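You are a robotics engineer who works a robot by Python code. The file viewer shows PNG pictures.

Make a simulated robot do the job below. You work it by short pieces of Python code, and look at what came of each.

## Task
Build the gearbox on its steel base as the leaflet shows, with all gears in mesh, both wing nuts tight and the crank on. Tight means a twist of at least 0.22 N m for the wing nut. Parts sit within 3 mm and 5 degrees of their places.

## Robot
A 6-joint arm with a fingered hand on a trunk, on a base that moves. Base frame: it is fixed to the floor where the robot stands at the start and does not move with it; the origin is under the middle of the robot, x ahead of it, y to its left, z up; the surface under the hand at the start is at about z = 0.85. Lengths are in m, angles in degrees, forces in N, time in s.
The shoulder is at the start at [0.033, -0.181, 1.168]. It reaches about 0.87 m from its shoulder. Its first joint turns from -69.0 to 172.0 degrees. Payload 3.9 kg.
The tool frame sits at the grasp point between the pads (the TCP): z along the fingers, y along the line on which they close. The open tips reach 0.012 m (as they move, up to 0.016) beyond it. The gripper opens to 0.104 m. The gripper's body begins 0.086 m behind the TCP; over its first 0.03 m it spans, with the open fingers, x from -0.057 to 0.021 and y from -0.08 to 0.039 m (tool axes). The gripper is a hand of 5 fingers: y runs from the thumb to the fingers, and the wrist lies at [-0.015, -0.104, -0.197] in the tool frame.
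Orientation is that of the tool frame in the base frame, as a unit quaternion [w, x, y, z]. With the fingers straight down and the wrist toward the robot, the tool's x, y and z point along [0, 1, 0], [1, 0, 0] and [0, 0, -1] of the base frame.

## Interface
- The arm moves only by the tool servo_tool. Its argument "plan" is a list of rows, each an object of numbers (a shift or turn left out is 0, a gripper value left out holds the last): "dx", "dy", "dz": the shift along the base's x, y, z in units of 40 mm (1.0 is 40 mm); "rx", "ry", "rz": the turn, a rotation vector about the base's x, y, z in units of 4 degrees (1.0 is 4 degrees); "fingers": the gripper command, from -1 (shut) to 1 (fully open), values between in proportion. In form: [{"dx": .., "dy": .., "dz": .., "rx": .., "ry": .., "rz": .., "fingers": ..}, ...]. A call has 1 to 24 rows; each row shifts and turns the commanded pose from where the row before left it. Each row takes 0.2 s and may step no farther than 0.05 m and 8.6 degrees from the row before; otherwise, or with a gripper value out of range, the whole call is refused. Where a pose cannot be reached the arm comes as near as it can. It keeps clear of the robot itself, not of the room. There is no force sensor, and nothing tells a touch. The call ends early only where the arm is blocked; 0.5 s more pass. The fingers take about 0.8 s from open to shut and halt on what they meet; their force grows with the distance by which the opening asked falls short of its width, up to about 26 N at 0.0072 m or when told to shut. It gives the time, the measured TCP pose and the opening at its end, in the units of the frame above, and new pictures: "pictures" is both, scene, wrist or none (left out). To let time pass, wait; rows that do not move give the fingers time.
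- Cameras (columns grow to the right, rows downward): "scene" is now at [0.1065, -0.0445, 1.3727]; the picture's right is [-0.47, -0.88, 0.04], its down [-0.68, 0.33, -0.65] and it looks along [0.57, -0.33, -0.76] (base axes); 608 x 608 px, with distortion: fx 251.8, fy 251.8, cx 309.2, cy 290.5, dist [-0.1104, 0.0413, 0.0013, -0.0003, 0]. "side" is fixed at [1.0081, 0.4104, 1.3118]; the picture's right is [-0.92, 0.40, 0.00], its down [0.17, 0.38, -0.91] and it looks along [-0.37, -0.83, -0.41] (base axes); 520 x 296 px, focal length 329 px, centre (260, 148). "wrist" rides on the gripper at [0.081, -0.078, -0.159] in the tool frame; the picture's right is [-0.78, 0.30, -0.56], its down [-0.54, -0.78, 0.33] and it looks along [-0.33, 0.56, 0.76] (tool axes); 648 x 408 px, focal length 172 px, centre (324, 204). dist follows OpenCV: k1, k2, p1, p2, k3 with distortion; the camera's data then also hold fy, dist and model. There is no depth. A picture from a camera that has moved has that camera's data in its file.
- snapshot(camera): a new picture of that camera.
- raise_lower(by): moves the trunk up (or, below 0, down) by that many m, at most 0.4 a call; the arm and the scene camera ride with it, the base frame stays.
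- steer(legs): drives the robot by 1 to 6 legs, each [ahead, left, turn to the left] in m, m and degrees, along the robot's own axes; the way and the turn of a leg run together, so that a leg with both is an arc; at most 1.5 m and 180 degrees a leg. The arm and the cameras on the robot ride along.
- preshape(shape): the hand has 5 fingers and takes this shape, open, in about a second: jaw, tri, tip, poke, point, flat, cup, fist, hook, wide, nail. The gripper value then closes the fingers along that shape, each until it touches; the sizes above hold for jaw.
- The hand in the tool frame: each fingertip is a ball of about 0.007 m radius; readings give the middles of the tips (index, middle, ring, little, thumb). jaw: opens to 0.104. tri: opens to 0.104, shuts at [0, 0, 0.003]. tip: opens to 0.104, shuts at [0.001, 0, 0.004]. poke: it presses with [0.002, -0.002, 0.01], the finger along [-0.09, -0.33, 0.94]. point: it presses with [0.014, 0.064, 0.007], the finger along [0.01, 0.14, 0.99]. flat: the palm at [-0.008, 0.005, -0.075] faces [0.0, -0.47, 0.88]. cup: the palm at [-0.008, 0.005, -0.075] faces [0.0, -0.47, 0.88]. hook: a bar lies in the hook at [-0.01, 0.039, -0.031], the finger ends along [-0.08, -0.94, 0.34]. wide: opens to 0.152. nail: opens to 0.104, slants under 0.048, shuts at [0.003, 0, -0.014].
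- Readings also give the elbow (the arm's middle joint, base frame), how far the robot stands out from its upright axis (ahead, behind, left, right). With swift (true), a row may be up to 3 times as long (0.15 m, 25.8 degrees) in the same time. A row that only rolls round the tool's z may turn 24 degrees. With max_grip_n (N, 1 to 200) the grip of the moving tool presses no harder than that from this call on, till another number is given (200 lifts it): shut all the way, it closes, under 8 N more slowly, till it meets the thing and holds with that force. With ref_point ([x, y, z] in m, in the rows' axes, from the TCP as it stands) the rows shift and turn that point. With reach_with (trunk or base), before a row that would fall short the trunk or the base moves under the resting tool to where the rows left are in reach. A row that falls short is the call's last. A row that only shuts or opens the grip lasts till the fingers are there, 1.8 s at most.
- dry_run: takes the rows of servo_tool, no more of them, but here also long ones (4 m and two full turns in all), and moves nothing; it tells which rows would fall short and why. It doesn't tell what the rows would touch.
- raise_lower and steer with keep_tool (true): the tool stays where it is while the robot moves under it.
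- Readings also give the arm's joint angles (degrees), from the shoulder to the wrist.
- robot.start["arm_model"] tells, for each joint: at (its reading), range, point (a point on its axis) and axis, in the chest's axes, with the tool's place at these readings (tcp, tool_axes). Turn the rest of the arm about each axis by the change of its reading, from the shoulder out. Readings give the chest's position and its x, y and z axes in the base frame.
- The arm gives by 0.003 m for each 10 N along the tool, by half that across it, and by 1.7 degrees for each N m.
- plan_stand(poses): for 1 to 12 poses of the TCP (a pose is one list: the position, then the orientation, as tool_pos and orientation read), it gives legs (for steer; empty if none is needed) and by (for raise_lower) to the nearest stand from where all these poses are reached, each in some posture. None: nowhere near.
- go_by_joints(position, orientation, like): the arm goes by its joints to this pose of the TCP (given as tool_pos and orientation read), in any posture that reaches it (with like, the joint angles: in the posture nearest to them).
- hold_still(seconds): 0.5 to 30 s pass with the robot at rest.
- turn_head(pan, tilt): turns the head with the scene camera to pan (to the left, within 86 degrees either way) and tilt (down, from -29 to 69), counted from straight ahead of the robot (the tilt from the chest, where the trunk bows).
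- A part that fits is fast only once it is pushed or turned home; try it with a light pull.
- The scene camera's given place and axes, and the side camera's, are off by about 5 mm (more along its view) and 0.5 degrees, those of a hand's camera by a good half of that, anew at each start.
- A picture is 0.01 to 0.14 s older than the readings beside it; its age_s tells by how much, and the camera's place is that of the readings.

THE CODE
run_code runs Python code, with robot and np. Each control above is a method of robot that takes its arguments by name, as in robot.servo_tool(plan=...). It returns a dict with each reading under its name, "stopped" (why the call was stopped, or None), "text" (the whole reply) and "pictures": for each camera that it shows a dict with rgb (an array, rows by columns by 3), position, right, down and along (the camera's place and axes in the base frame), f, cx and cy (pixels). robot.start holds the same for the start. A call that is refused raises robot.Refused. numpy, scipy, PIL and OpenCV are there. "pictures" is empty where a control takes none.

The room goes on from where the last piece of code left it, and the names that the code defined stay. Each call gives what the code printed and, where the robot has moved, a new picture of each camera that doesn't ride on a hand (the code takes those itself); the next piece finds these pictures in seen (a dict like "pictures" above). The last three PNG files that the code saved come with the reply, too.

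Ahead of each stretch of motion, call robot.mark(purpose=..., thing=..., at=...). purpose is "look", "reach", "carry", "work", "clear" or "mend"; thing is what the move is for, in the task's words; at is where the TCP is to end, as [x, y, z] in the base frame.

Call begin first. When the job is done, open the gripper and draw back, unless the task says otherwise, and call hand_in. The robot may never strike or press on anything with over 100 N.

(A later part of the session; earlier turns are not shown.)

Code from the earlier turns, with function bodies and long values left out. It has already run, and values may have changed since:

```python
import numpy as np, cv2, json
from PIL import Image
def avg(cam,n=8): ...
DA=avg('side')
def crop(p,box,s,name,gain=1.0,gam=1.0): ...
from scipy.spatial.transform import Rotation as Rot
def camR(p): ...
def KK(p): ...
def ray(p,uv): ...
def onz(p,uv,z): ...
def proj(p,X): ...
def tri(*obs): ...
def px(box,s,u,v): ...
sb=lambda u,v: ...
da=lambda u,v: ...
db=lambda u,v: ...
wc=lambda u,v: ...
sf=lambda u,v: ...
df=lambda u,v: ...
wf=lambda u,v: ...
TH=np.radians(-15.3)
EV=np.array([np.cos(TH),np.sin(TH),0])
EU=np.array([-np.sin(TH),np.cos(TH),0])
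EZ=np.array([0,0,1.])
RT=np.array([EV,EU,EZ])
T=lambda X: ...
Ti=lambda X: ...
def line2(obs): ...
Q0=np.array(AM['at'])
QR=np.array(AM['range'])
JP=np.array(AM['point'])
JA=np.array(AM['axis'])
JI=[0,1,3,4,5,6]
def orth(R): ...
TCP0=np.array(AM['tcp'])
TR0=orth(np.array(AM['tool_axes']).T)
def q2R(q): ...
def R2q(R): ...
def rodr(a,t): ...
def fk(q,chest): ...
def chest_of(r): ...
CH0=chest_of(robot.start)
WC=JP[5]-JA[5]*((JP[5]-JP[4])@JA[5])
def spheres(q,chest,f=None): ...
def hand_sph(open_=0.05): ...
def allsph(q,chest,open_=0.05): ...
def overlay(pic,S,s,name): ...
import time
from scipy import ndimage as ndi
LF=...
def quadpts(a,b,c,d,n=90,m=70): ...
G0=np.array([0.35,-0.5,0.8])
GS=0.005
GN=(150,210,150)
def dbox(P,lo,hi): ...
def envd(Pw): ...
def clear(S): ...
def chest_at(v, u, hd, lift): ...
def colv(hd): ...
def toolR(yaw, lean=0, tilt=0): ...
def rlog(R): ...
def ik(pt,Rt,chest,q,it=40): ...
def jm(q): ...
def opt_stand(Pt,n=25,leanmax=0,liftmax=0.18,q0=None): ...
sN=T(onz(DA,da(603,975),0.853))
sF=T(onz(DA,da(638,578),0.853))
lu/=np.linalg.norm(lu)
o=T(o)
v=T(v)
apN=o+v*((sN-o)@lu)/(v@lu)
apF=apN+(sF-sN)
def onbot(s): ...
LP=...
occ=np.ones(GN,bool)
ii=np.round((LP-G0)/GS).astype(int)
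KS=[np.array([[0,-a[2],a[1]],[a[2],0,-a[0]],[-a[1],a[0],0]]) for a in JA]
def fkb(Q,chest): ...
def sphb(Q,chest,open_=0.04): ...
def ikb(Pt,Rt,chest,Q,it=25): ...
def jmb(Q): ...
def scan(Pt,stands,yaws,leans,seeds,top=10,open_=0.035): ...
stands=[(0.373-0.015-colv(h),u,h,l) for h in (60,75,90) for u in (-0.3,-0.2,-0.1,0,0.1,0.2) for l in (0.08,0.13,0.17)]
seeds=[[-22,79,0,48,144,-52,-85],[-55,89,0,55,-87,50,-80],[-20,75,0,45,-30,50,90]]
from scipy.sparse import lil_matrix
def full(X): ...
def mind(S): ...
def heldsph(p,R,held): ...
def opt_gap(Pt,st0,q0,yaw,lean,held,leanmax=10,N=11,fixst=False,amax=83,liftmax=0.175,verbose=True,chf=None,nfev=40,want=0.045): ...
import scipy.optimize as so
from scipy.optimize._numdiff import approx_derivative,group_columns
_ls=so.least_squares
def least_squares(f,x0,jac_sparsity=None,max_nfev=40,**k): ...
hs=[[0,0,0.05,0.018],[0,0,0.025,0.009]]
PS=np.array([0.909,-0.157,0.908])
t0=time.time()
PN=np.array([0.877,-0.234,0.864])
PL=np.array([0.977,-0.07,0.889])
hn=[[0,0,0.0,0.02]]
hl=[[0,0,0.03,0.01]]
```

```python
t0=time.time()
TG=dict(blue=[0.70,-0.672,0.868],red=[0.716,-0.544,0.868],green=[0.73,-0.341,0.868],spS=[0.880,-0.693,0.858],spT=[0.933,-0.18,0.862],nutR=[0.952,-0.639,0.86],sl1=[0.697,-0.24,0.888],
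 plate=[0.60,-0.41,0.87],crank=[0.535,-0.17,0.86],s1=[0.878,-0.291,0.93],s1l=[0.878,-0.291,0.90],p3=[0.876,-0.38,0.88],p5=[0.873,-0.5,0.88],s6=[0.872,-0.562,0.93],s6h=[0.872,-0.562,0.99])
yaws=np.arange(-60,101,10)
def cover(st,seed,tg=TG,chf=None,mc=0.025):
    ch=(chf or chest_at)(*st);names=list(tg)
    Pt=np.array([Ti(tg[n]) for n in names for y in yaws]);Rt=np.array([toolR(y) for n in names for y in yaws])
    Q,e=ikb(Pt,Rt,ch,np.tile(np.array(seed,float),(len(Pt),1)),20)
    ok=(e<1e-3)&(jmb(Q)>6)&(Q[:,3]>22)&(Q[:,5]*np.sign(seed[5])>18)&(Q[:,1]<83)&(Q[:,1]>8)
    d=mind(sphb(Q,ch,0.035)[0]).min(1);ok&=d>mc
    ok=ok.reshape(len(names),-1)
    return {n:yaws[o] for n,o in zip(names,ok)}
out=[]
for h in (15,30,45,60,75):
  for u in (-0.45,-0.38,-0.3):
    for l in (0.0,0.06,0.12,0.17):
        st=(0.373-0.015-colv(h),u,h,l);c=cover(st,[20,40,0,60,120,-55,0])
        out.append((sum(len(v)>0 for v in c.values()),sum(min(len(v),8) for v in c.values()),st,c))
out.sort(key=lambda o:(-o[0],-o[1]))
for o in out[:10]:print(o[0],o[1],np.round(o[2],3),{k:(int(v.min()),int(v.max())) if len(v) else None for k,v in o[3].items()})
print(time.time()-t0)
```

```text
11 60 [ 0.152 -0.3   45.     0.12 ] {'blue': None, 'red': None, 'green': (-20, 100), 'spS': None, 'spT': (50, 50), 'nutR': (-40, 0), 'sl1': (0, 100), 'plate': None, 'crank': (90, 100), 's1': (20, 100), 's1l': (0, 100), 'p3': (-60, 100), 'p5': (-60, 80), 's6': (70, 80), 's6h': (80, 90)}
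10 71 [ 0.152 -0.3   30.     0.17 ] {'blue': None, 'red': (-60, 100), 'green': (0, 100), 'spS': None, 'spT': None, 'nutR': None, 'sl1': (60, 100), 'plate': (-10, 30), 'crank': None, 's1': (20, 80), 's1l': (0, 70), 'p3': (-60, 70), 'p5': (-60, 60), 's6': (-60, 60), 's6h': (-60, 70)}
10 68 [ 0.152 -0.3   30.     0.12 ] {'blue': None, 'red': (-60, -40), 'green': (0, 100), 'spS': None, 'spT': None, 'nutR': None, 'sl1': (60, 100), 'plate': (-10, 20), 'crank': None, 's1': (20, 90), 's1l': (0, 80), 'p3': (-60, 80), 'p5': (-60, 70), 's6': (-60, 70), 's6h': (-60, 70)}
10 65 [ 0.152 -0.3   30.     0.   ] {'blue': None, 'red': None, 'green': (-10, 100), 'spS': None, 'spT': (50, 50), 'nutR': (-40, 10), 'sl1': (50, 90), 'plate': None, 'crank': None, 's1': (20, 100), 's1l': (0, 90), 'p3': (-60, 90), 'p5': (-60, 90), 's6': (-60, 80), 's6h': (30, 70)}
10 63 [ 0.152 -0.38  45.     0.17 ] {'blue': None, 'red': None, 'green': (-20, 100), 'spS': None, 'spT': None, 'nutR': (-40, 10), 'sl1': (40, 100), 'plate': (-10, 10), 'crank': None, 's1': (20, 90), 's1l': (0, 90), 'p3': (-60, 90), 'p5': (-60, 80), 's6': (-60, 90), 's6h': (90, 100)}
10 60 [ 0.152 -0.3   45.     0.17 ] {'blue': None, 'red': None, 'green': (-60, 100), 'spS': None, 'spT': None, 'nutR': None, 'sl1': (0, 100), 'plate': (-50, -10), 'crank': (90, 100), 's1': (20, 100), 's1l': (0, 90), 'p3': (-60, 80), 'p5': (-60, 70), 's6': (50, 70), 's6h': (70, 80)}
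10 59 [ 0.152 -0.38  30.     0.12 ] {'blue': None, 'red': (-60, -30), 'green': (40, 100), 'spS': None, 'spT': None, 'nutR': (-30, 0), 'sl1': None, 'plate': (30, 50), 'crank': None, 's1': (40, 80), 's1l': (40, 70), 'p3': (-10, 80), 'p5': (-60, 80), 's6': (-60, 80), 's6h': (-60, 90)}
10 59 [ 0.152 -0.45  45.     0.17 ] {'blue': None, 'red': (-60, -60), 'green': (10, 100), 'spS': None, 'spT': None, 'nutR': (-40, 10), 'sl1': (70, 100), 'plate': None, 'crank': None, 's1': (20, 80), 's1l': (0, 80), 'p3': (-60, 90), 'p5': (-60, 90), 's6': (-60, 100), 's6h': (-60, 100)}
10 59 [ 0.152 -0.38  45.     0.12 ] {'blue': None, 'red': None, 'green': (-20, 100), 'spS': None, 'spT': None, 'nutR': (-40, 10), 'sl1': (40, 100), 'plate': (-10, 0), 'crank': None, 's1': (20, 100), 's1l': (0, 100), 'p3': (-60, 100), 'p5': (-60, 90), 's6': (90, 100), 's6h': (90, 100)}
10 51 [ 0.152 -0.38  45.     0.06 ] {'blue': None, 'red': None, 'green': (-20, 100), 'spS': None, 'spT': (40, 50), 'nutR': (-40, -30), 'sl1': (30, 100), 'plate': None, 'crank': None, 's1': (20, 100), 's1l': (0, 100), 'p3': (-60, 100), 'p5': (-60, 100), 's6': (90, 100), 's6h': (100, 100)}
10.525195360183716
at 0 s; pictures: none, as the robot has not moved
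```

```python
t0=time.time()
stands=[(0.373-0.015-colv(h)-b,u,h,l) for h in (0,15,30,45,60) for u in (-0.45,-0.38,-0.3) for l in (0.0,0.08,0.17) for b in (0,)]
for n in ('blue','spS','nutR','spT'):
    for seed in ([20,40,0,60,120,-55,0],[20,40,0,60,-60,55,-150],[20,40,0,60,-60,55,150]):
        print(n,seed);_=scan(Ti(TG[n]),stands,range(-100,100,10),[0],[seed],top=4)
print(time.time()-t0)
```

```text
blue [20, 40, 0, 60, 120, -55, 0]
0.033 [ 0.18 -0.45  0.    0.17] (-90, 0) [ 30. -13.   0.  64. -49. -93.  95.] {'wallR': 0.033}
0.033 [ 0.18 -0.38  0.    0.17] (-90, 0) [ 30.  -5.   0.  66. -41. -92.  91.] {'wallR': 0.033}
0.033 [ 0.165 -0.45  15.     0.17 ] (-90, 0) [  24.    3.    0.   75.  -34. -102.   99.] {'wallR': 0.033}
0.033 [ 0.18 -0.45  0.    0.08] (-90, 0) [  33.  -15.    0.   76.  -52. -104.   84.] {'wallR': 0.033}
blue [20, 40, 0, 60, -60, 55, -150]
0.032 [ 0.152 -0.38  30.     0.08 ] (-100, 0) [-55. 127.   0.  84. -81.  61. -34.] {'wallR': 0.032}
0.032 [ 0.152 -0.3   30.     0.08 ] (-100, 0) [-48. 113.   0.  80. -93.  66. -42.] {'wallR': 0.032}
-0.001 [ 0.18 -0.3   0.    0.17] (-20, 0) [  15.   36.    0.   83. -156.   59. -161.] {'wallR': -0.001}
-0.006 [ 0.152 -0.45  30.     0.   ] (-100, 0) [-43. 135.   0.  91. -75.  70. -32.] {'wallR': -0.006}
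blue [20, 40, 0, 60, -60, 55, 150]
0.033 [ 0.165 -0.45  15.     0.17 ] (-90, 0) [  24.    3.    0.   75.  -34. -102.   99.] {'wallR': 0.033}
0.033 [ 0.165 -0.38  15.     0.17 ] (-90, 0) [  22.   12.    0.   77.  -25. -101.   97.] {'wallR': 0.033}
0.033 [ 0.165 -0.3   15.     0.08 ] (-90, 0) [-57. 140.   0. 104.  79. -52. 163.] {'wallR': 0.033}
0.033 [ 0.165 -0.3   15.     0.17 ] (-90, 0) [ 19.  22.   0.  77. -15. -97.  97.] {'wallR': 0.033}
spS [20, 40, 0, 60, 120, -55, 0]
0.005 [ 0.165 -0.38  15.     0.   ] (-80, 0) [ 63.  15.   0.  36. -29. -89.  81.] {'duct': 0.018, 'wallR': 0.005}
0.005 [ 0.152 -0.45  45.     0.   ] (-80, 0) [-43. 114.   0.  84.  85. -68. 137.] {'duct': 0.018, 'wallR': 0.005}
0.005 [ 0.152 -0.45  30.     0.08 ] (-80, 0) [ 48.  25.   0.  43. -19. -90.  92.] {'duct': 0.018, 'wallR': 0.005}
0.005 [ 0.152 -0.38  30.     0.08 ] (-80, 0) [ 47.  32.   0.  41. -14. -86.  89.] {'duct': 0.018, 'wallR': 0.005}
spS [20, 40, 0, 60, -60, 55, -150]
0.005 [ 0.152 -0.3   45.     0.   ] (-80, 0) [-34.  98.   0.  45. -96.  65. -88.] {'duct': 0.018, 'wallR': 0.005}
0.005 [ 0.152 -0.38  45.     0.   ] (-80, 0) [-41. 107.   0.  54. -89.  66. -76.] {'duct': 0.018, 'wallR': 0.005}
0.005 [ 0.152 -0.45  45.     0.   ] (-80, 0) [-49. 117.   0.  57. -80.  65. -69.] {'duct': 0.018, 'wallR': 0.005}
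0.005 [ 0.158 -0.38  60.     0.17 ] (-80, 0) [ -17.   71.    0.   35. -123.   62.  -80.] {'duct': 0.018, 'wallR': 0.005}
spS [20, 40, 0, 60, -60, 55, 150]
0.001 [ 0.152 -0.45  45.     0.17 ] (-90, 0) [ 38.  38.   0.  30.  -4. -82. 109.] {'duct': 0.001, 'wall': 0.047, 'wallR': 0.012}
0.001 [ 0.152 -0.45  45.     0.   ] (-90, 0) [-50. 121.   0.  77.  98. -67. 140.] {'duct': 0.001, 'wall': 0.047, 'wallR': 0.012}
-0.020 [ 0.158 -0.3   60.     0.17 ] (0, 0) [-40.  60.   0.  27.  -5.  24. 111.] {'wallR': -0.02}
-0.031 [ 0.152 -0.3   45.     0.17 ] (-10, 0) [ -8.  63.   0.  26. -73.  25. 155.] {'wallR': -0.031}
nutR [20, 40, 0, 60, 120, -55, 0]
0.045 [ 0.165 -0.3   15.     0.   ] (-30, 0) [ 70.  22.   0.  23.  -8. -57.  30.] {'duct': 0.052, 'wall': 0.045, 'wallR': 0.05}
0.045 [ 0.152 -0.38  45.     0.08 ] (-30, 0) [ 16.  57.   0.  60.  24. -62.  60.] {'duct': 0.052, 'wall': 0.045, 'wallR': 0.05}
0.045 [ 0.152 -0.38  30.     0.08 ] (-30, 0) [ 49.  32.   0.  40.  -2. -60.  43.] {'duct': 0.052, 'wall': 0.045, 'wallR': 0.05}
0.045 [ 0.165 -0.38  15.     0.   ] (-30, 0) [ 65.  15.   0.  34. -14. -65.  36.] {'duct': 0.052, 'wall': 0.045, 'wallR': 0.05}
nutR [20, 40, 0, 60, -60, 55, -150]
0.045 [ 0.152 -0.38  45.     0.   ] (-30, 0) [ -44.  107.    0.   51.  -79.   35. -124.] {'duct': 0.052, 'wall': 0.045, 'wallR': 0.049}
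0.045 [ 0.152 -0.3   45.     0.   ] (-30, 0) [   4.   81.    0.   42. -116.   51. -144.] {'duct': 0.052, 'wall': 0.045, 'wallR': 0.05}
0.045 [ 0.152 -0.3   45.     0.08 ] (-30, 0) [  17.   69.    0.   32. -129.   46. -151.] {'duct': 0.052, 'wall': 0.045, 'wallR': 0.05}
0.045 [ 0.152 -0.38  45.     0.17 ] (-30, 0) [  31.   56.    0.   23. -150.   40. -145.] {'duct': 0.052, 'wall': 0.045, 'wallR': 0.05}
nutR [20, 40, 0, 60, -60, 55, 150]
0.005 [ 0.158 -0.38  60.     0.17 ] (0, 0) [-14.  63.   0.  22. -57.  25. 146.] {'duct': 0.053, 'wall': 0.043, 'wallR': 0.005}
-0.000 [ 0.152 -0.3   30.     0.   ] (0, 0) [  55.   56.    0.   24. -134.   55.  156.] {'duct': 0.053, 'wall': 0.043, 'wallR': -0.0}
-0.002 [ 0.152 -0.3   45.     0.   ] (0, 0) [ -3.  80.   0.  33. -77.  42. 161.] {'duct': 0.053, 'wall': 0.043, 'wallR': -0.002}
-0.004 [ 0.152 -0.38  30.     0.08 ] (0, 0) [  49.   47.    0.   28. -139.   47.  165.] {'duct': 0.053, 'wall': 0.043, 'wallR': -0.004}
spT [20, 40, 0, 60, 120, -55, 0]
0.044 [ 0.158 -0.3   60.     0.   ] (40, 0) [ 19.  60.   0.  82.  50. -63.  14.] {'leaf': 0.052, 'duct': 0.047, 'wall': 0.044}
0.044 [ 0.158 -0.3   60.     0.08 ] (40, 0) [ 19.  52.   0.  73.  45. -57.   8.] {'leaf': 0.046, 'duct': 0.047, 'wall': 0.044}
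0.044 [ 0.158 -0.38  60.     0.   ] (40, 0) [ 38.  43.   0.  71.  33. -72.   7.] {'leaf': 0.048, 'duct': 0.047, 'wall': 0.044}
0.044 [ 0.158 -0.45  60.     0.   ] (40, 0) [ 51.  32.   0.  57.  21. -70.   3.] {'leaf': 0.045, 'duct': 0.047, 'wall': 0.044}
spT [20, 40, 0, 60, -60, 55, -150]
0.053 [ 0.158 -0.38  60.     0.   ] (10, 0) [  41.   49.    0.   63. -158.   74. -151.] {'leaf': 0.053, 'wall': 0.055}
0.053 [ 0.158 -0.3   60.     0.   ] (10, 0) [  26.   63.    0.   70. -141.   69. -147.] {'leaf': 0.053, 'wall': 0.055}
0.053 [ 0.158 -0.3   60.     0.08 ] (10, 0) [  23.   57.    0.   63. -146.   60. -148.] {'leaf': 0.053, 'wall': 0.055}
0.053 [ 0.158 -0.3   60.     0.17 ] (10, 0) [  26.   48.    0.   48. -151.   47. -153.] {'leaf': 0.053, 'wall': 0.055}
spT [20, 40, 0, 60, -60, 55, 150]
0.044 [ 0.158 -0.38  60.     0.08 ] (40, 0) [  38.   48.    0.   45. -132.   53.  165.] {'leaf': 0.053, 'duct': 0.047, 'wall': 0.044}
0.044 [ 0.152 -0.38  45.     0.   ] (40, 0) [  62.   30.    0.   38. -152.   63.  159.] {'leaf': 0.053, 'duct': 0.047, 'wall': 0.044}
0.044 [ 0.152 -0.38  45.     0.08 ] (40, 0) [  63.   28.    0.   20. -148.   47.  151.] {'leaf': 0.053, 'duct': 0.047, 'wall': 0.044}
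0.044 [ 0.158 -0.38  60.     0.17 ] (40, 0) [  44.   41.    0.   21. -127.   37.  147.] {'leaf': 0.053, 'duct': 0.047, 'wall': 0.044}
21.852575302124023
at 0 s; pictures: none, as the robot has not moved
```

```python
LOG=[]
def show(r):
    global CUR
    CUR=r;LOG.append({k:v for k,v in r.items() if k!='pictures'})
    R=q2R(r['orientation']);y=RT@R[:,1]
    print('t',r['time'],'stop',r['stopped'],'T',T(r['tool_pos']),'yaw %.1f'%np.degrees(np.arctan2(y[1],y[0])),'z',RT@R[:,2],'w',r['width'],'q',r['joint angles'])
    b=r['robot x, y, heading'];print('  stand',T([b[0],b[1],0])[:2],round(b[2]-np.degrees(TH),1),'chest',r['chest position'],'trunk',r['trunk travel left (down, up)'],'tips',r['fingertips'])
    if r['stopped']:print(r['text'])
    return r
robot.mark(purpose='reach',thing='yellow pinion shaft',at=[0.909,-0.157,0.908])
r=show(robot.raise_lower(by=0.172))
print(r['text'])
r=show(robot.preshape(shape='tri'))
print(r['text'])
W=avg('wrist',3);crop(W,(250,130,450,330),5,'a.png')
```

```text
t 2.6 stop None T [ 0.442  -0.2511  1.366 ] yaw 15.4 z [ 0.0002  0.0045 -1.    ] w 0.1038 q [27.2, 119.3, 0.0, 130.0, 106.8, -63.9, 38.6]
  stand [ 0.0002 -0.0019] 15.3 chest [-0.0305, -0.0066, 1.3429] trunk [-0.447, 0.01] tips [[0.0062, 0.0578, 0.0022], [-0.0116, 0.0594, 0.0042], [-0.0278, 0.0593, -0.0004], [-0.0423, 0.0574, -0.0187], [-0.0005, -0.0596, 0.0015]]
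time: 2.6
tool_pos: [0.3601, -0.3588, 1.366]
orientation: [-0.001, 0.707, 0.708, 0.002]
width: 0.1038
shape: jaw
fingertips: [[0.0062, 0.0578, 0.0022], [-0.0116, 0.0594, 0.0042], [-0.0278, 0.0593, -0.0004], [-0.0423, 0.0574, -0.0187], [-0.0005, -0.0596, 0.0015]]
joint angles: [27.2, 119.3, 0.0, 130.0, 106.8, -63.9, 38.6]
elbow: [-0.0369, -0.4713, 1.5026]
trunk travel left (down, up): [-0.447, 0.01]
robot x, y, heading: [-0.0003, -0.0019, 0.0]
stands out: [0.436, 0.284, 0.284, 0.556]
chest position: [-0.0305, -0.0066, 1.3429]
chest axes: [[1.0, 0.0, -0.0003], [0.0, 1.0, 0.0038], [0.0003, -0.0038, 1.0]]
head pan, tilt: [-27.9, 44.6]
t 3.5 stop None T [ 0.4416 -0.252   1.3666] yaw 15.3 z [ 0.001   0.0017 -1.    ] w 0.1021 q [27.1, 119.6, 0.0, 129.8, 107.0, -63.7, 38.4]
  stand [ 0.0002 -0.0019] 15.3 chest [-0.0308, -0.0062, 1.3427] trunk [-0.447, 0.01] tips [[0.009, 0.0578, 0.0033], [-0.0088, 0.0586, 0.004], [-0.0254, -0.0066, -0.0503], [-0.0359, -0.0094, -0.0558], [-0.0005, -0.0596, 0.0015]]
time: 3.5
tool_pos: [0.3594, -0.3596, 1.3666]
orientation: [0.0, 0.707, 0.707, 0.001]
width: 0.1021
shape: tri
fingertips: [[0.009, 0.0578, 0.0033], [-0.0088, 0.0586, 0.004], [-0.0254, -0.0066, -0.0503], [-0.0359, -0.0094, -0.0558], [-0.0005, -0.0596, 0.0015]]
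joint angles: [27.1, 119.6, 0.0, 129.8, 107.0, -63.7, 38.4]
elbow: [-0.0395, -0.4703, 1.5039]
trunk travel left (down, up): [-0.447, 0.01]
robot x, y, heading: [-0.0003, -0.0019, 0.0]
stands out: [0.436, 0.284, 0.284, 0.555]
chest position: [-0.0308, -0.0062, 1.3427]
chest axes: [[1.0, 0.0, -0.0001], [0.0, 1.0, 0.0036], [0.0001, -0.0036, 1.0]]
head pan, tilt: [-27.9, 44.6]
at 3 s; pictures: scene, side, a.png
```

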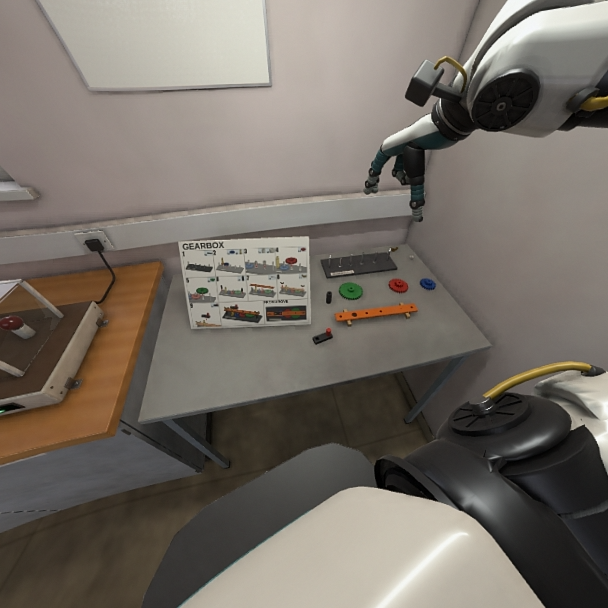

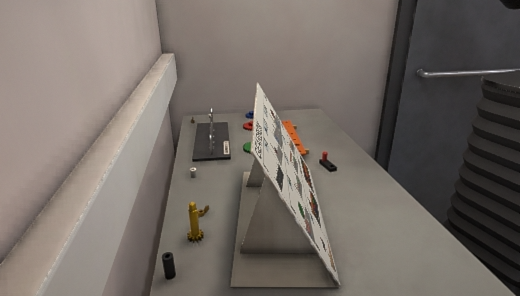

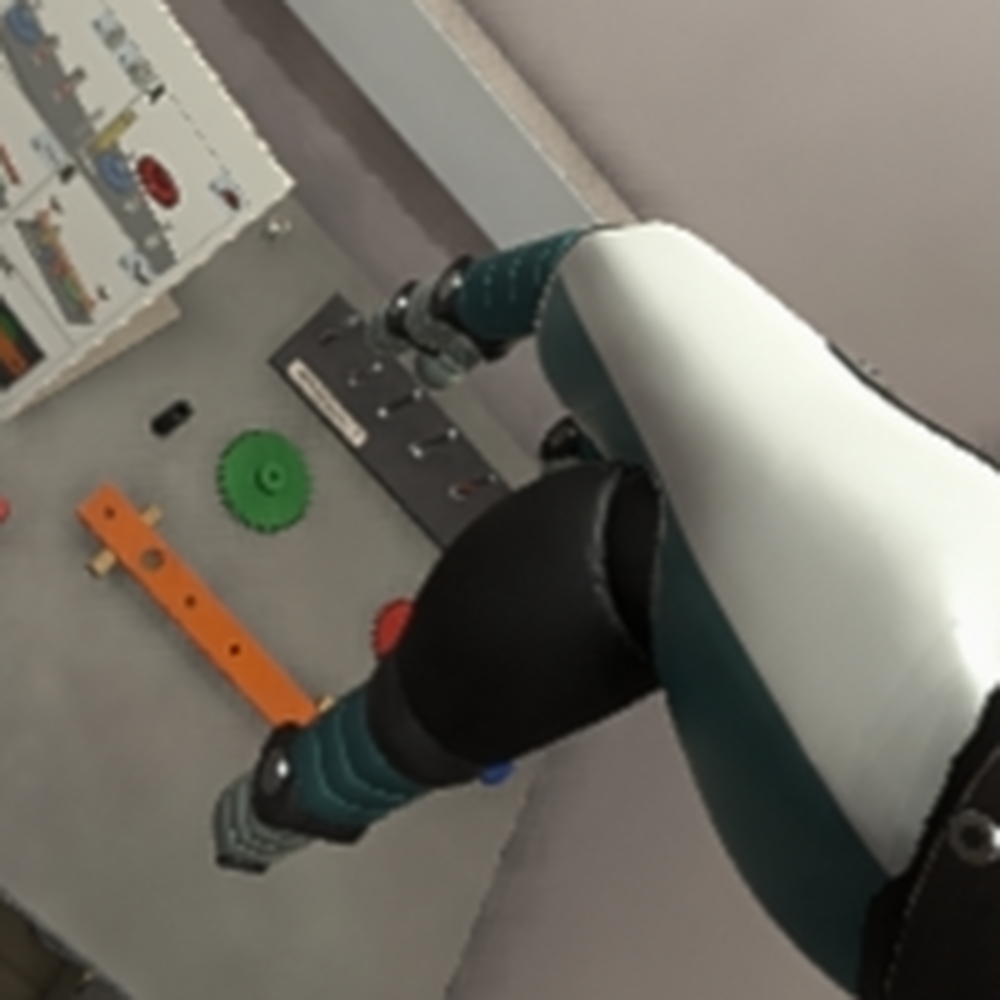

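```python
S1=avg('scene',4);D1=avg('side',4);W1=W
CH1=chest_of(CUR)
def chest_at(v,u,hd,lift):
    Rz=rodr(EZ,np.radians(hd)+TH);b=Ti([v,u,0]);s=lift/0.172
    c=CH0[0]*(1-s)+CH1[0]*s-np.array([-0.0003,-0.0019,0])
    Rc=rodr([0,1,0],np.radians(5.07*(1-s)))@CH1[1]
    return b+Rz@c,Rz@Rc
def hand_sph(open_=0.05):
    H=[[0.089,-0.091,-0.175,0.032],[0.05,-0.075,-0.16,0.02]]
    for x in (0.004,-0.018,-0.037):
        H+= [[x,-0.025,-0.105,0.022],[x,0.0,-0.09,0.02],[x,0.025,-0.072,0.016]]
    o=open_/2+0.007
    for x in (0.009,-0.009):
        H+=[[x,0.03+o*0.45,-0.04,0.011],[x,0.014+o*0.85,-0.018,0.009],[x,o,0.003,0.008]]
    H+=[[-0.028,0.028,-0.028,0.011],[-0.043,0.024,-0.035,0.011],[-0.028,0.0,-0.035,0.011],[-0.04,0.0,-0.04,0.011]]
    H+=[[0,-o,0.002,0.008],[0,-o*0.8-0.01,-0.025,0.011],[0,-o*0.4-0.022,-0.055,0.015],[0,-0.035,-0.08,0.017]]
    return np.array(H)
for pic,uvs in ((D1,[(483,85),(475,115),(466,145),(456,175),(445,205)]),(DA,[(461,140),(453,170),(443,210)])):
    for uv in uvs:
        o,v=ray(pic,uv);t=-(o[:2]@v[:2])/(v[:2]@v[:2]);X=o+v*t;print(uv,X,np.linalg.norm(X[:2]))
crop(D1,(380,0,520,296),4,'a.png',1.5,0.7)
overlay(S1,allsph(CUR['joint angles'],CH1,0.104),2,'b.png')
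hs=[[0,0,0.05,0.018],[0,0,0.025,0.009]]
for st in ((0.17,-0.1,75,0.172),(0.165,0.0,70,0.172),(0.158,0.05,60,0.172),(0.18,-0.15,85,0.172)):
    a=opt_gap(PS,st,[-5,73,0,48,120,-55,-90],100,-5,hs,nfev=50,fixst=True,leanmax=6)
```

```text
(483, 85) [ 0.0973 -0.1563  1.0979] 0.1841155898405579
(475, 115) [ 0.0965 -0.1555  1.0125] 0.1829862747006992
(466, 145) [ 0.0973 -0.1564  0.9196] 0.1841890779774922
(456, 175) [ 0.0999 -0.1593  0.8181] 0.18803533025164362
(445, 205) [ 0.1046 -0.1645  0.7063] 0.19491755327914745
(461, 140) [ 0.108  -0.1681  0.9329] 0.19978116364613013
(453, 170) [ 0.1076 -0.1676  0.8331] 0.1992157160069497
(443, 210) [ 0.1058 -0.1657  0.6865] 0.19658047687612043
cost 0.68 stand [ 0.17  -0.1   75.     0.172] yaw 104 lean -6 clr [16. 20. 33. 49. 58. 50. 48. 53. 57. 48. 54.] [ 38.  55.   0.  23.  78. -71. -91.] [ 56.  57.   0.  62.  73. -97. -48.] [0.86 0.23 1.22]
cost 0.74 stand [ 0.165  0.    70.     0.172] yaw 103 lean -6 clr [12. 21. 32. 46. 57. 47. 42. 45. 49. 46. 58.] [ 24.  60.   0.  34.  91. -72. -91.] [ 32.  78.   0.  76. 101. -87. -50.] [0.86 0.2  1.22]
cost 0.78 stand [ 0.158  0.05  60.     0.172] yaw 96 lean -6 clr [13. 17. 30. 42. 51. 58. 63. 65. 65. 52. 56.] [ 44.  51.   0.  23.  72. -74. -93.] [  62.   49.    0.   62.   72. -107.  -59.] [0.86 0.24 1.22]
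cost 0.33 stand [ 0.18  -0.15  85.     0.172] yaw 99 lean -6 clr [20. 22. 28. 37. 47. 51. 51. 51. 40. 43. 60.] [ -1.  69.   0.  48. 109. -53. -72.] [ 21.  83.   0.  57. 133. -65. -63.] [0.86 0.24 1.22]
at 3 s; pictures: a.png, b.png
```

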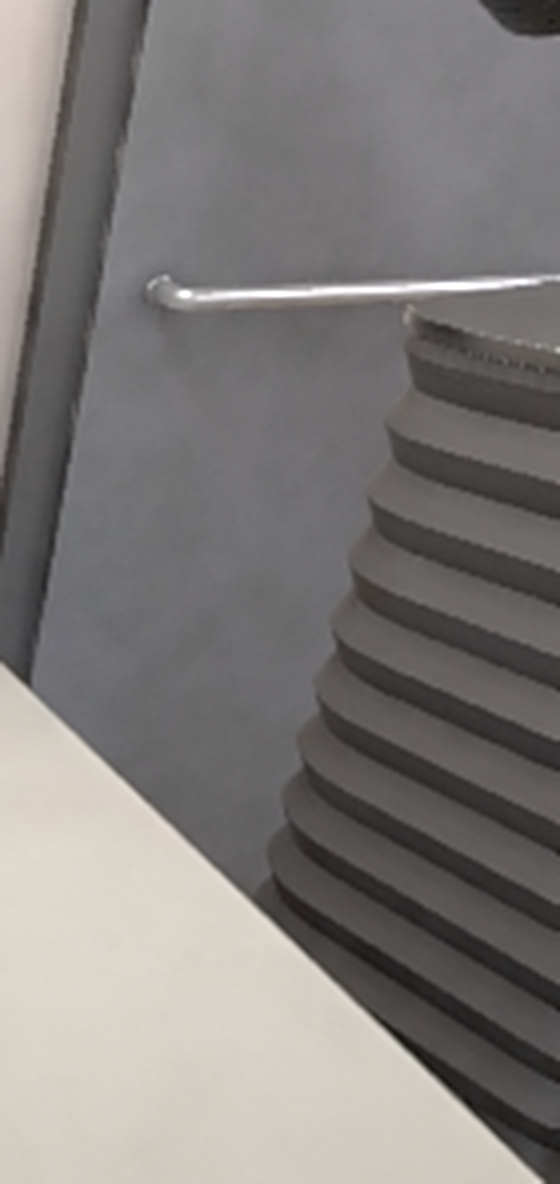

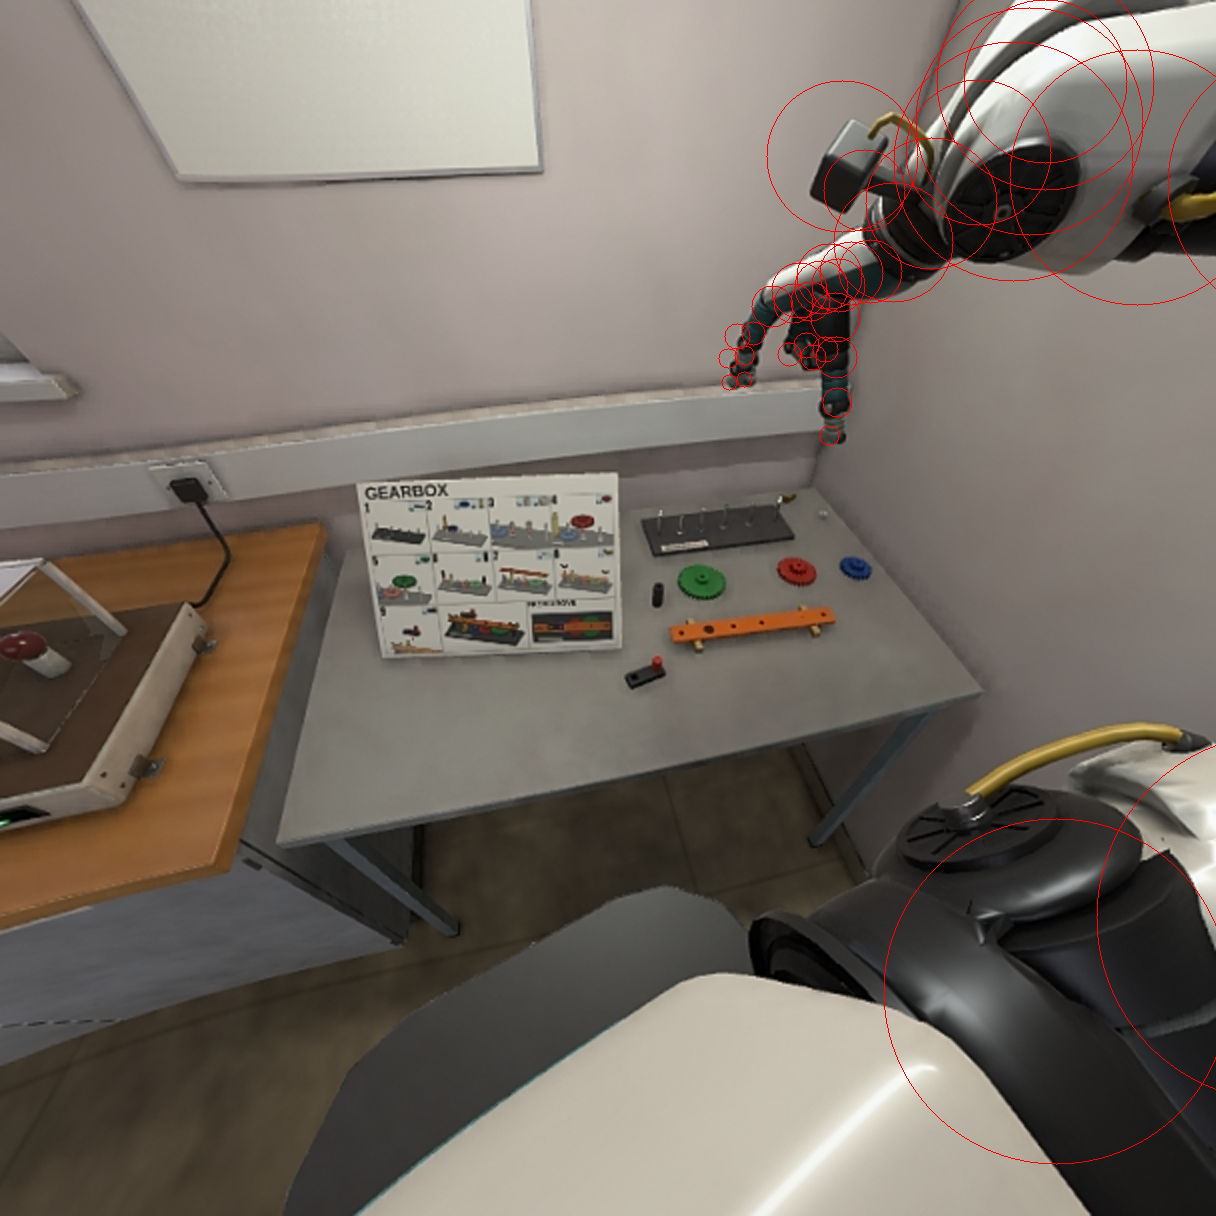

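```python
def stand_now():
    b=CUR['robot x, y, heading'];t=T([b[0],b[1],0]);return t[0],t[1],b[2]-np.degrees(TH)
def arc(fr,to):
    th=np.radians(to[2]-fr[2]);d=np.array([to[0]-fr[0],to[1]-fr[1]]);a=-(np.radians(fr[2])+th/2)
    k=1 if abs(th)<1e-6 else th/(2*np.sin(th/2))
    l=np.array([[np.cos(a),-np.sin(a)],[np.sin(a),np.cos(a)]])@d*k
    return [float(l[0]),float(l[1]),float(np.degrees(th))]
leg=arc(stand_now(),(0.176,-0.13,85));print(leg)
r=show(robot.steer(legs=[leg]));print(r['text'])
r=show(robot.turn_head(pan=-80,tilt=48))
S2=avg('scene',4);W2=avg('wrist',4)
crop(S2,(0,0,608,608),2.2,'a.png',1.1,0.9);crop(W2,(0,0,648,408),2.4,'b.png',1.1,0.9)
```

```text
[0.015226645688657501, -0.23101658769300942, 69.7]
t 7.1 stop None T [0.5582 0.2044 1.368 ] yaw 85.6 z [-0.002  -0.0002 -1.    ] w 0.1021 q [27.1, 119.8, 0.0, 129.8, 107.2, -63.5, 38.3]
  stand [ 0.1687 -0.1235] 85.5 chest [0.1274, -0.197, 1.3436] trunk [-0.447, 0.011] tips [[0.009, 0.0578, 0.0033], [-0.0088, 0.0586, 0.004], [-0.0249, -0.0068, -0.0546], [-0.0361, -0.0096, -0.0626], [0.0, -0.0602, 0.0022]]
time: 7.1
tool_pos: [0.5924, 0.0499, 1.368]
orientation: [-0.001, 0.171, 0.985, 0.0]
width: 0.1021
shape: tri
fingertips: [[0.009, 0.0578, 0.0033], [-0.0088, 0.0586, 0.004], [-0.0249, -0.0068, -0.0546], [-0.0361, -0.0096, -0.0626], [0.0, -0.0602, 0.0022]]
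joint angles: [27.1, 119.8, 0.0, 129.8, 107.2, -63.5, 38.3]
elbow: [0.5614, -0.362, 1.5049]
trunk travel left (down, up): [-0.447, 0.011]
robot x, y, heading: [0.1301, -0.1636, 70.2]
stands out: [0.435, 0.298, 0.294, 0.554]
chest position: [0.1274, -0.197, 1.3436]
chest axes: [[0.3381, 0.9411, 0.0004], [-0.9411, 0.3381, 0.003], [0.0027, -0.0014, 1.0]]
head pan, tilt: [-27.9, 44.6]
t 8.7 stop None T [0.5596 0.2059 1.367 ] yaw 85.6 z [-0.002  -0.0002 -1.    ] w 0.1021 q [27.1, 119.7, 0.0, 129.8, 107.2, -63.7, 38.3]
  stand [ 0.1686 -0.1235] 85.5 chest [0.1289, -0.1959, 1.3427] trunk [-0.447, 0.011] tips [[0.009, 0.0578, 0.0033], [-0.0088, 0.0586, 0.004], [-0.0249, -0.0068, -0.0546], [-0.0361, -0.0096, -0.0626], [0.0, -0.0602, 0.0022]]
at 9 s; pictures: scene, side, a.png, b.png
```

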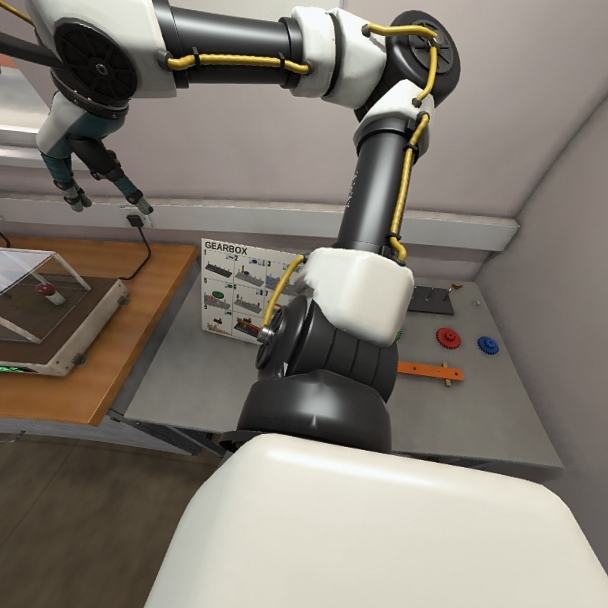

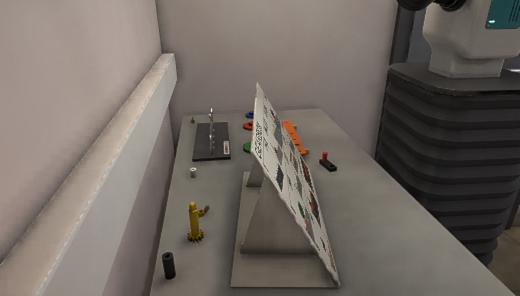

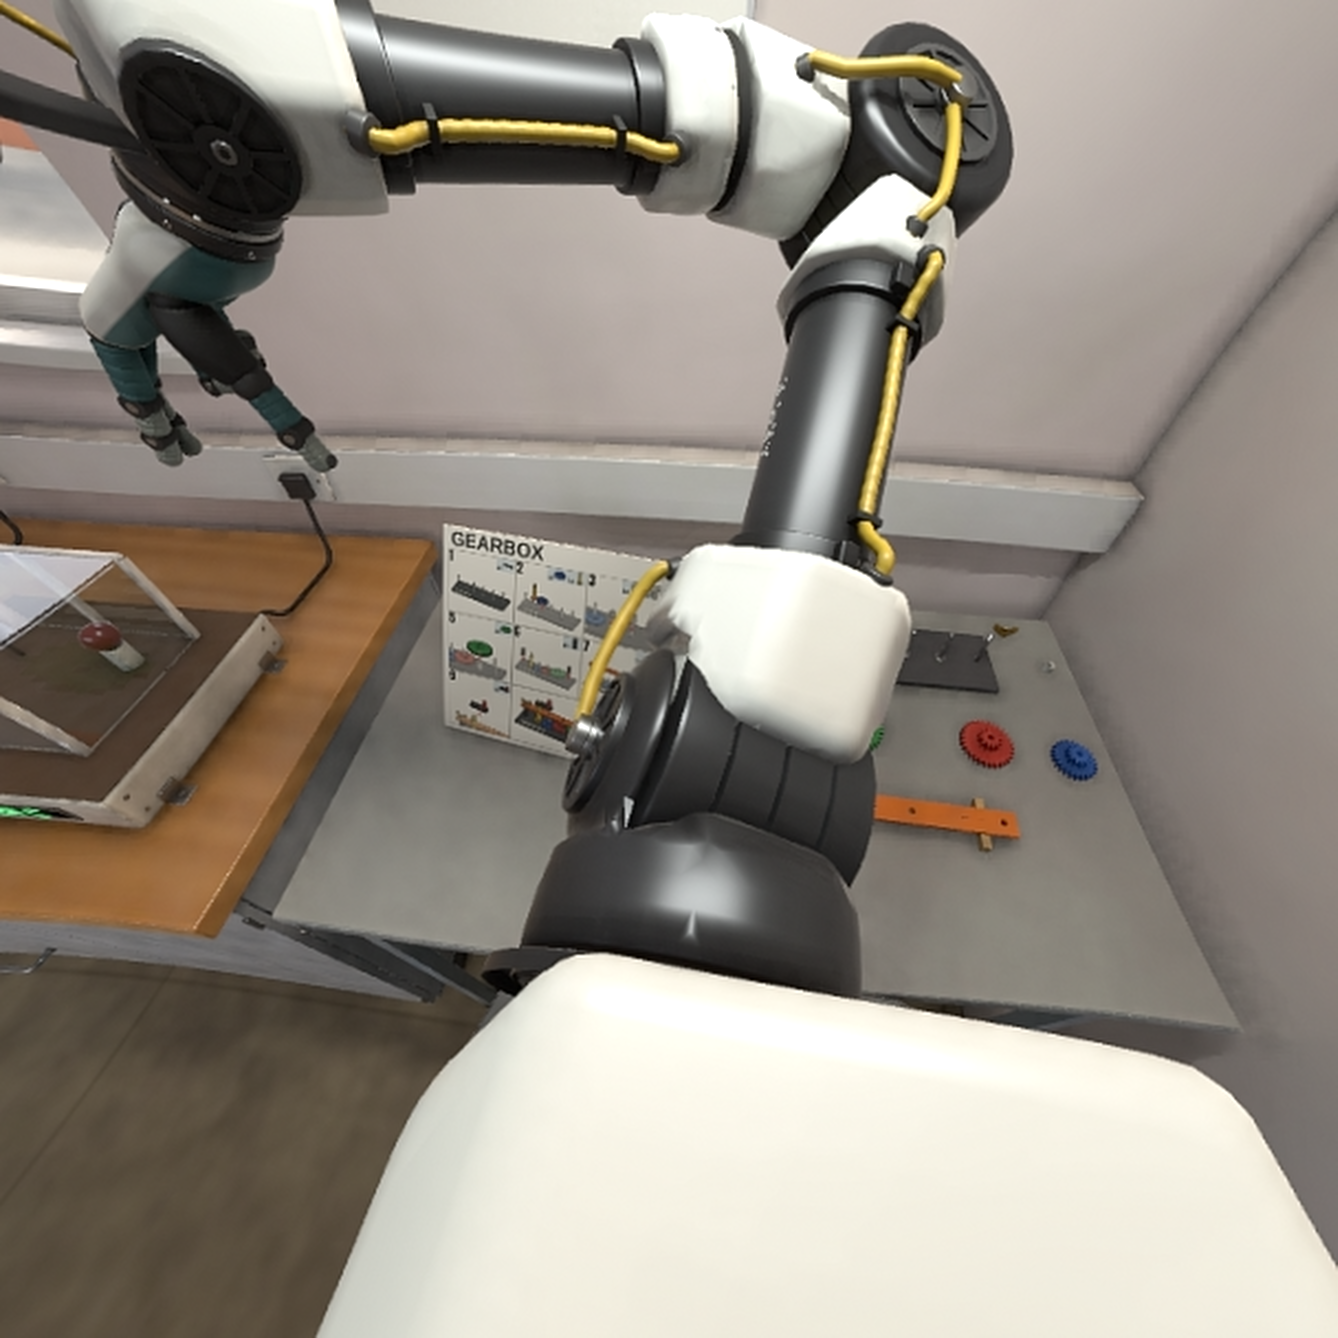

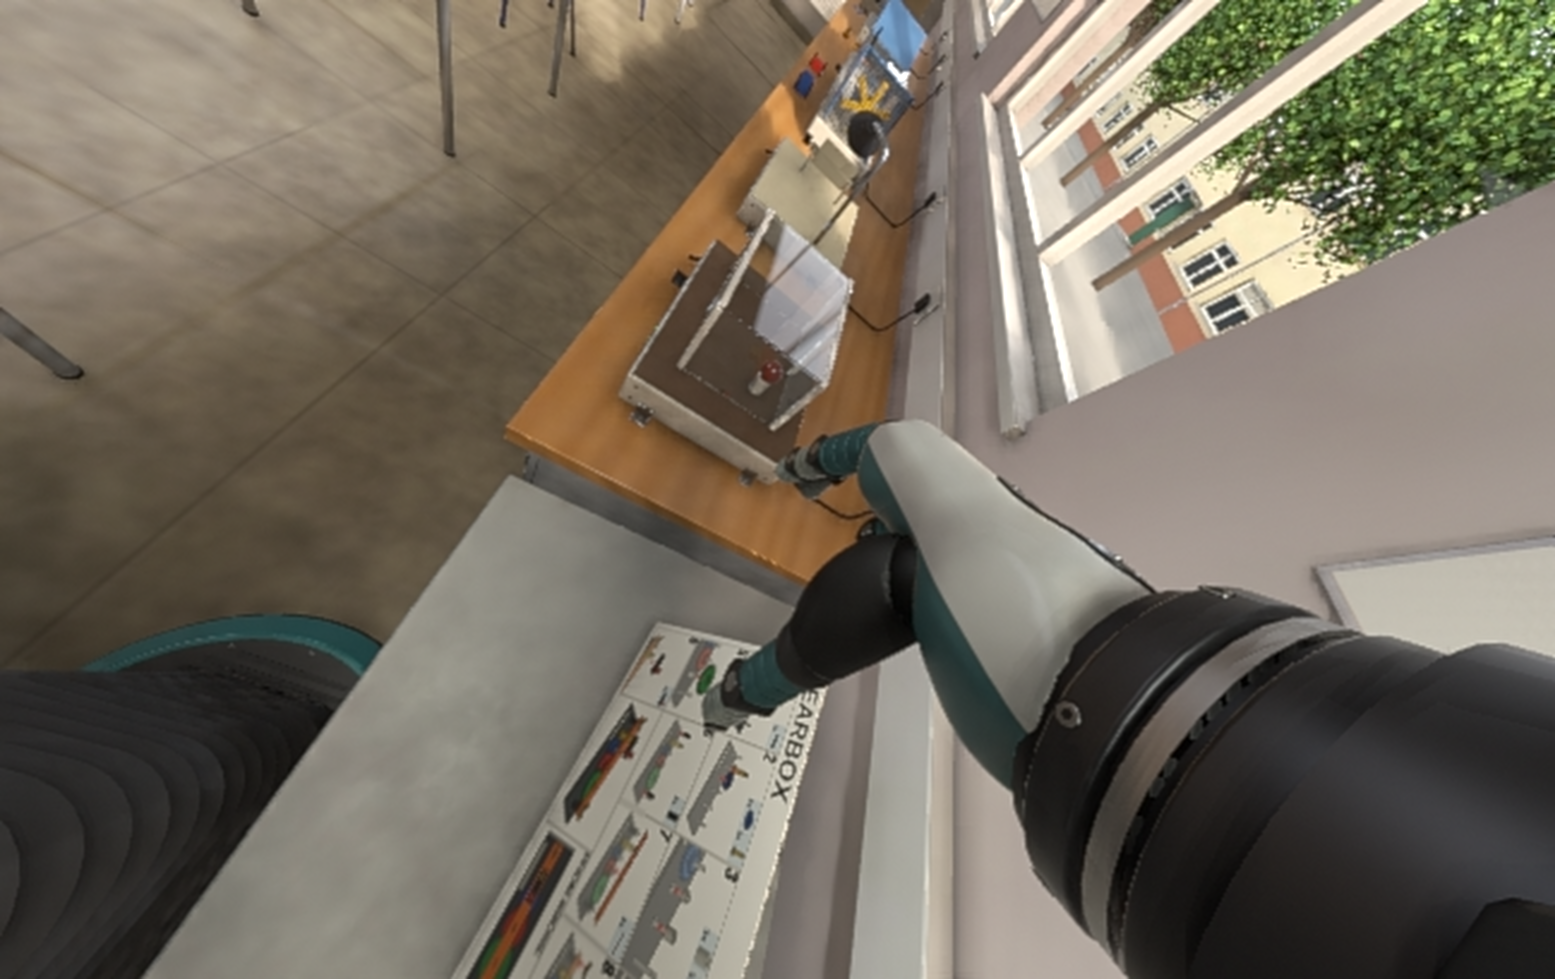

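```python
def lines(pic,s,name,extra=None,box=None):
    im=cv2.resize(pic['rgb'],None,fx=s,fy=s,interpolation=cv2.INTER_CUBIC)
    segs=[(LF[a],LF[b]) for a,b in (('bL','bR'),('bR','tR'),('tR','tL'),('tL','bL'),('fL','fR'))]
    segs+=[([1.002,-0.76,z],[1.002,0.6,z]) for z in (1.003,1.112)]+[([1.048,-0.76,1.112],[1.048,0.6,1.112]),([1.048,-0.758,0.85],[1.048,-0.758,1.6])]
    c=[[0.373,-0.725,.85],[0.993,-0.725,.85],[0.993,0.382,.85],[0.373,0.382,.85]];segs+=[(c[i],c[(i+1)%4]) for i in range(4)]
    P=[Ti(np.array(a)*(1-t)+np.array(b)*t) for a,b in segs for t in np.linspace(0,1,40)]
    if extra is not None:P+=list(extra)
    for x in P:
        d=(x-pic['position'])@pic['along']
        if d<0.03 or np.linalg.norm(x-pic['position'])>2.6*d: continue
        uv=proj(pic,x);cv2.circle(im,(int((uv[0]+.5)*s),int((uv[1]+.5)*s)),2,(255,0,255),-1)
    Image.fromarray(im).save(name)
lines(S2,2.2,'a.png');lines(W2,2.4,'b.png')
def ztop(p,uv,xy):
    o,v=ray(p,uv);t=((np.array(xy)-o[:2])@v[:2])/(v[:2]@v[:2]);return o+v*t
print('shaft top',ztop(DA,da(314,678),[0.909,-0.157]),'shoulder',ztop(DA,da(317,718),[0.909,-0.157]))
print('sleeve top',ztop(DA,da(165,990),[0.977,-0.07]))
CHn=chest_of(CUR)
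PS=np.array([0.909,-0.157,0.912])
pl=opt_gap(PS,(0,0,0,0),[-1,69,0,48,109,-53,-72],99,-6,hs,nfev=80,fixst=True,leanmax=7,chf=lambda *a:CHn,amax=80)
for q,p,R in zip(pl['Q'],pl['p'],pl['R']):print(np.round(q),T(p).round(3),(RT@R[:,1]).round(2),(RT@R[:,2]).round(2))
```

```text
shaft top [ 0.9087 -0.157   0.937 ] shoulder [ 0.9091 -0.157   0.9209]
sleeve top [ 0.9765 -0.07    0.8994]
cost 0.34 stand [0 0 0 0] yaw 103 lean -7 clr [22. 26. 27. 32. 43. 49. 42. 41. 43. 56. 76.] [ -7.  72.   0.  45. 119. -54. -82.] [ 27.  80.   0.  67. 104. -65. -43.] [0.86 0.28 1.22]
[ -7.  72.   0.  45. 119. -54. -82.] [0.918 0.088 0.912] [-0.23  0.97 -0.  ] [ 0.12  0.03 -0.99]
[-17.  79.   0.  50. 131. -51. -82.] [0.918 0.089 0.942] [-0.23  0.97 -0.  ] [ 0.12  0.03 -0.99]
[-15.  81.   0.  49. 138. -54. -79.] [0.904 0.117 0.972] [-0.18  0.98  0.12] [ 0.01  0.12 -0.99]
[-10.  80.   0.  48. 143. -57. -75.] [0.89  0.154 1.003] [-0.09  0.96  0.26] [-0.11  0.25 -0.96]
[ -5.  80.   0.  47. 146. -58. -71.] [0.88  0.186 1.034] [-0.02  0.93  0.36] [-0.19  0.35 -0.92]
[ -0.  80.   0.  48. 145. -58. -67.] [0.874 0.214 1.065] [0.01 0.91 0.42] [-0.23  0.42 -0.88]
[  5.  80.   0.  50. 141. -58. -63.] [0.869 0.237 1.096] [0.01 0.89 0.45] [-0.24  0.44 -0.86]
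[ 11.  80.   0.  54. 134. -59. -58.] [0.864 0.256 1.127] [-0.04  0.89  0.46] [-0.23  0.44 -0.87]
[ 17.  80.   0.  58. 125. -60. -53.] [0.858 0.27  1.158] [-0.1   0.89  0.44] [-0.19  0.41 -0.89]
[ 22.  80.   0.  62. 115. -63. -48.] [0.857 0.279 1.189] [-0.17  0.9   0.39] [-0.11  0.38 -0.92]
[ 27.  80.   0.  67. 104. -65. -43.] [0.859 0.283 1.22 ] [-0.2   0.92  0.34] [-0.02  0.34 -0.94]
at 9 s; pictures: a.png, b.png
```

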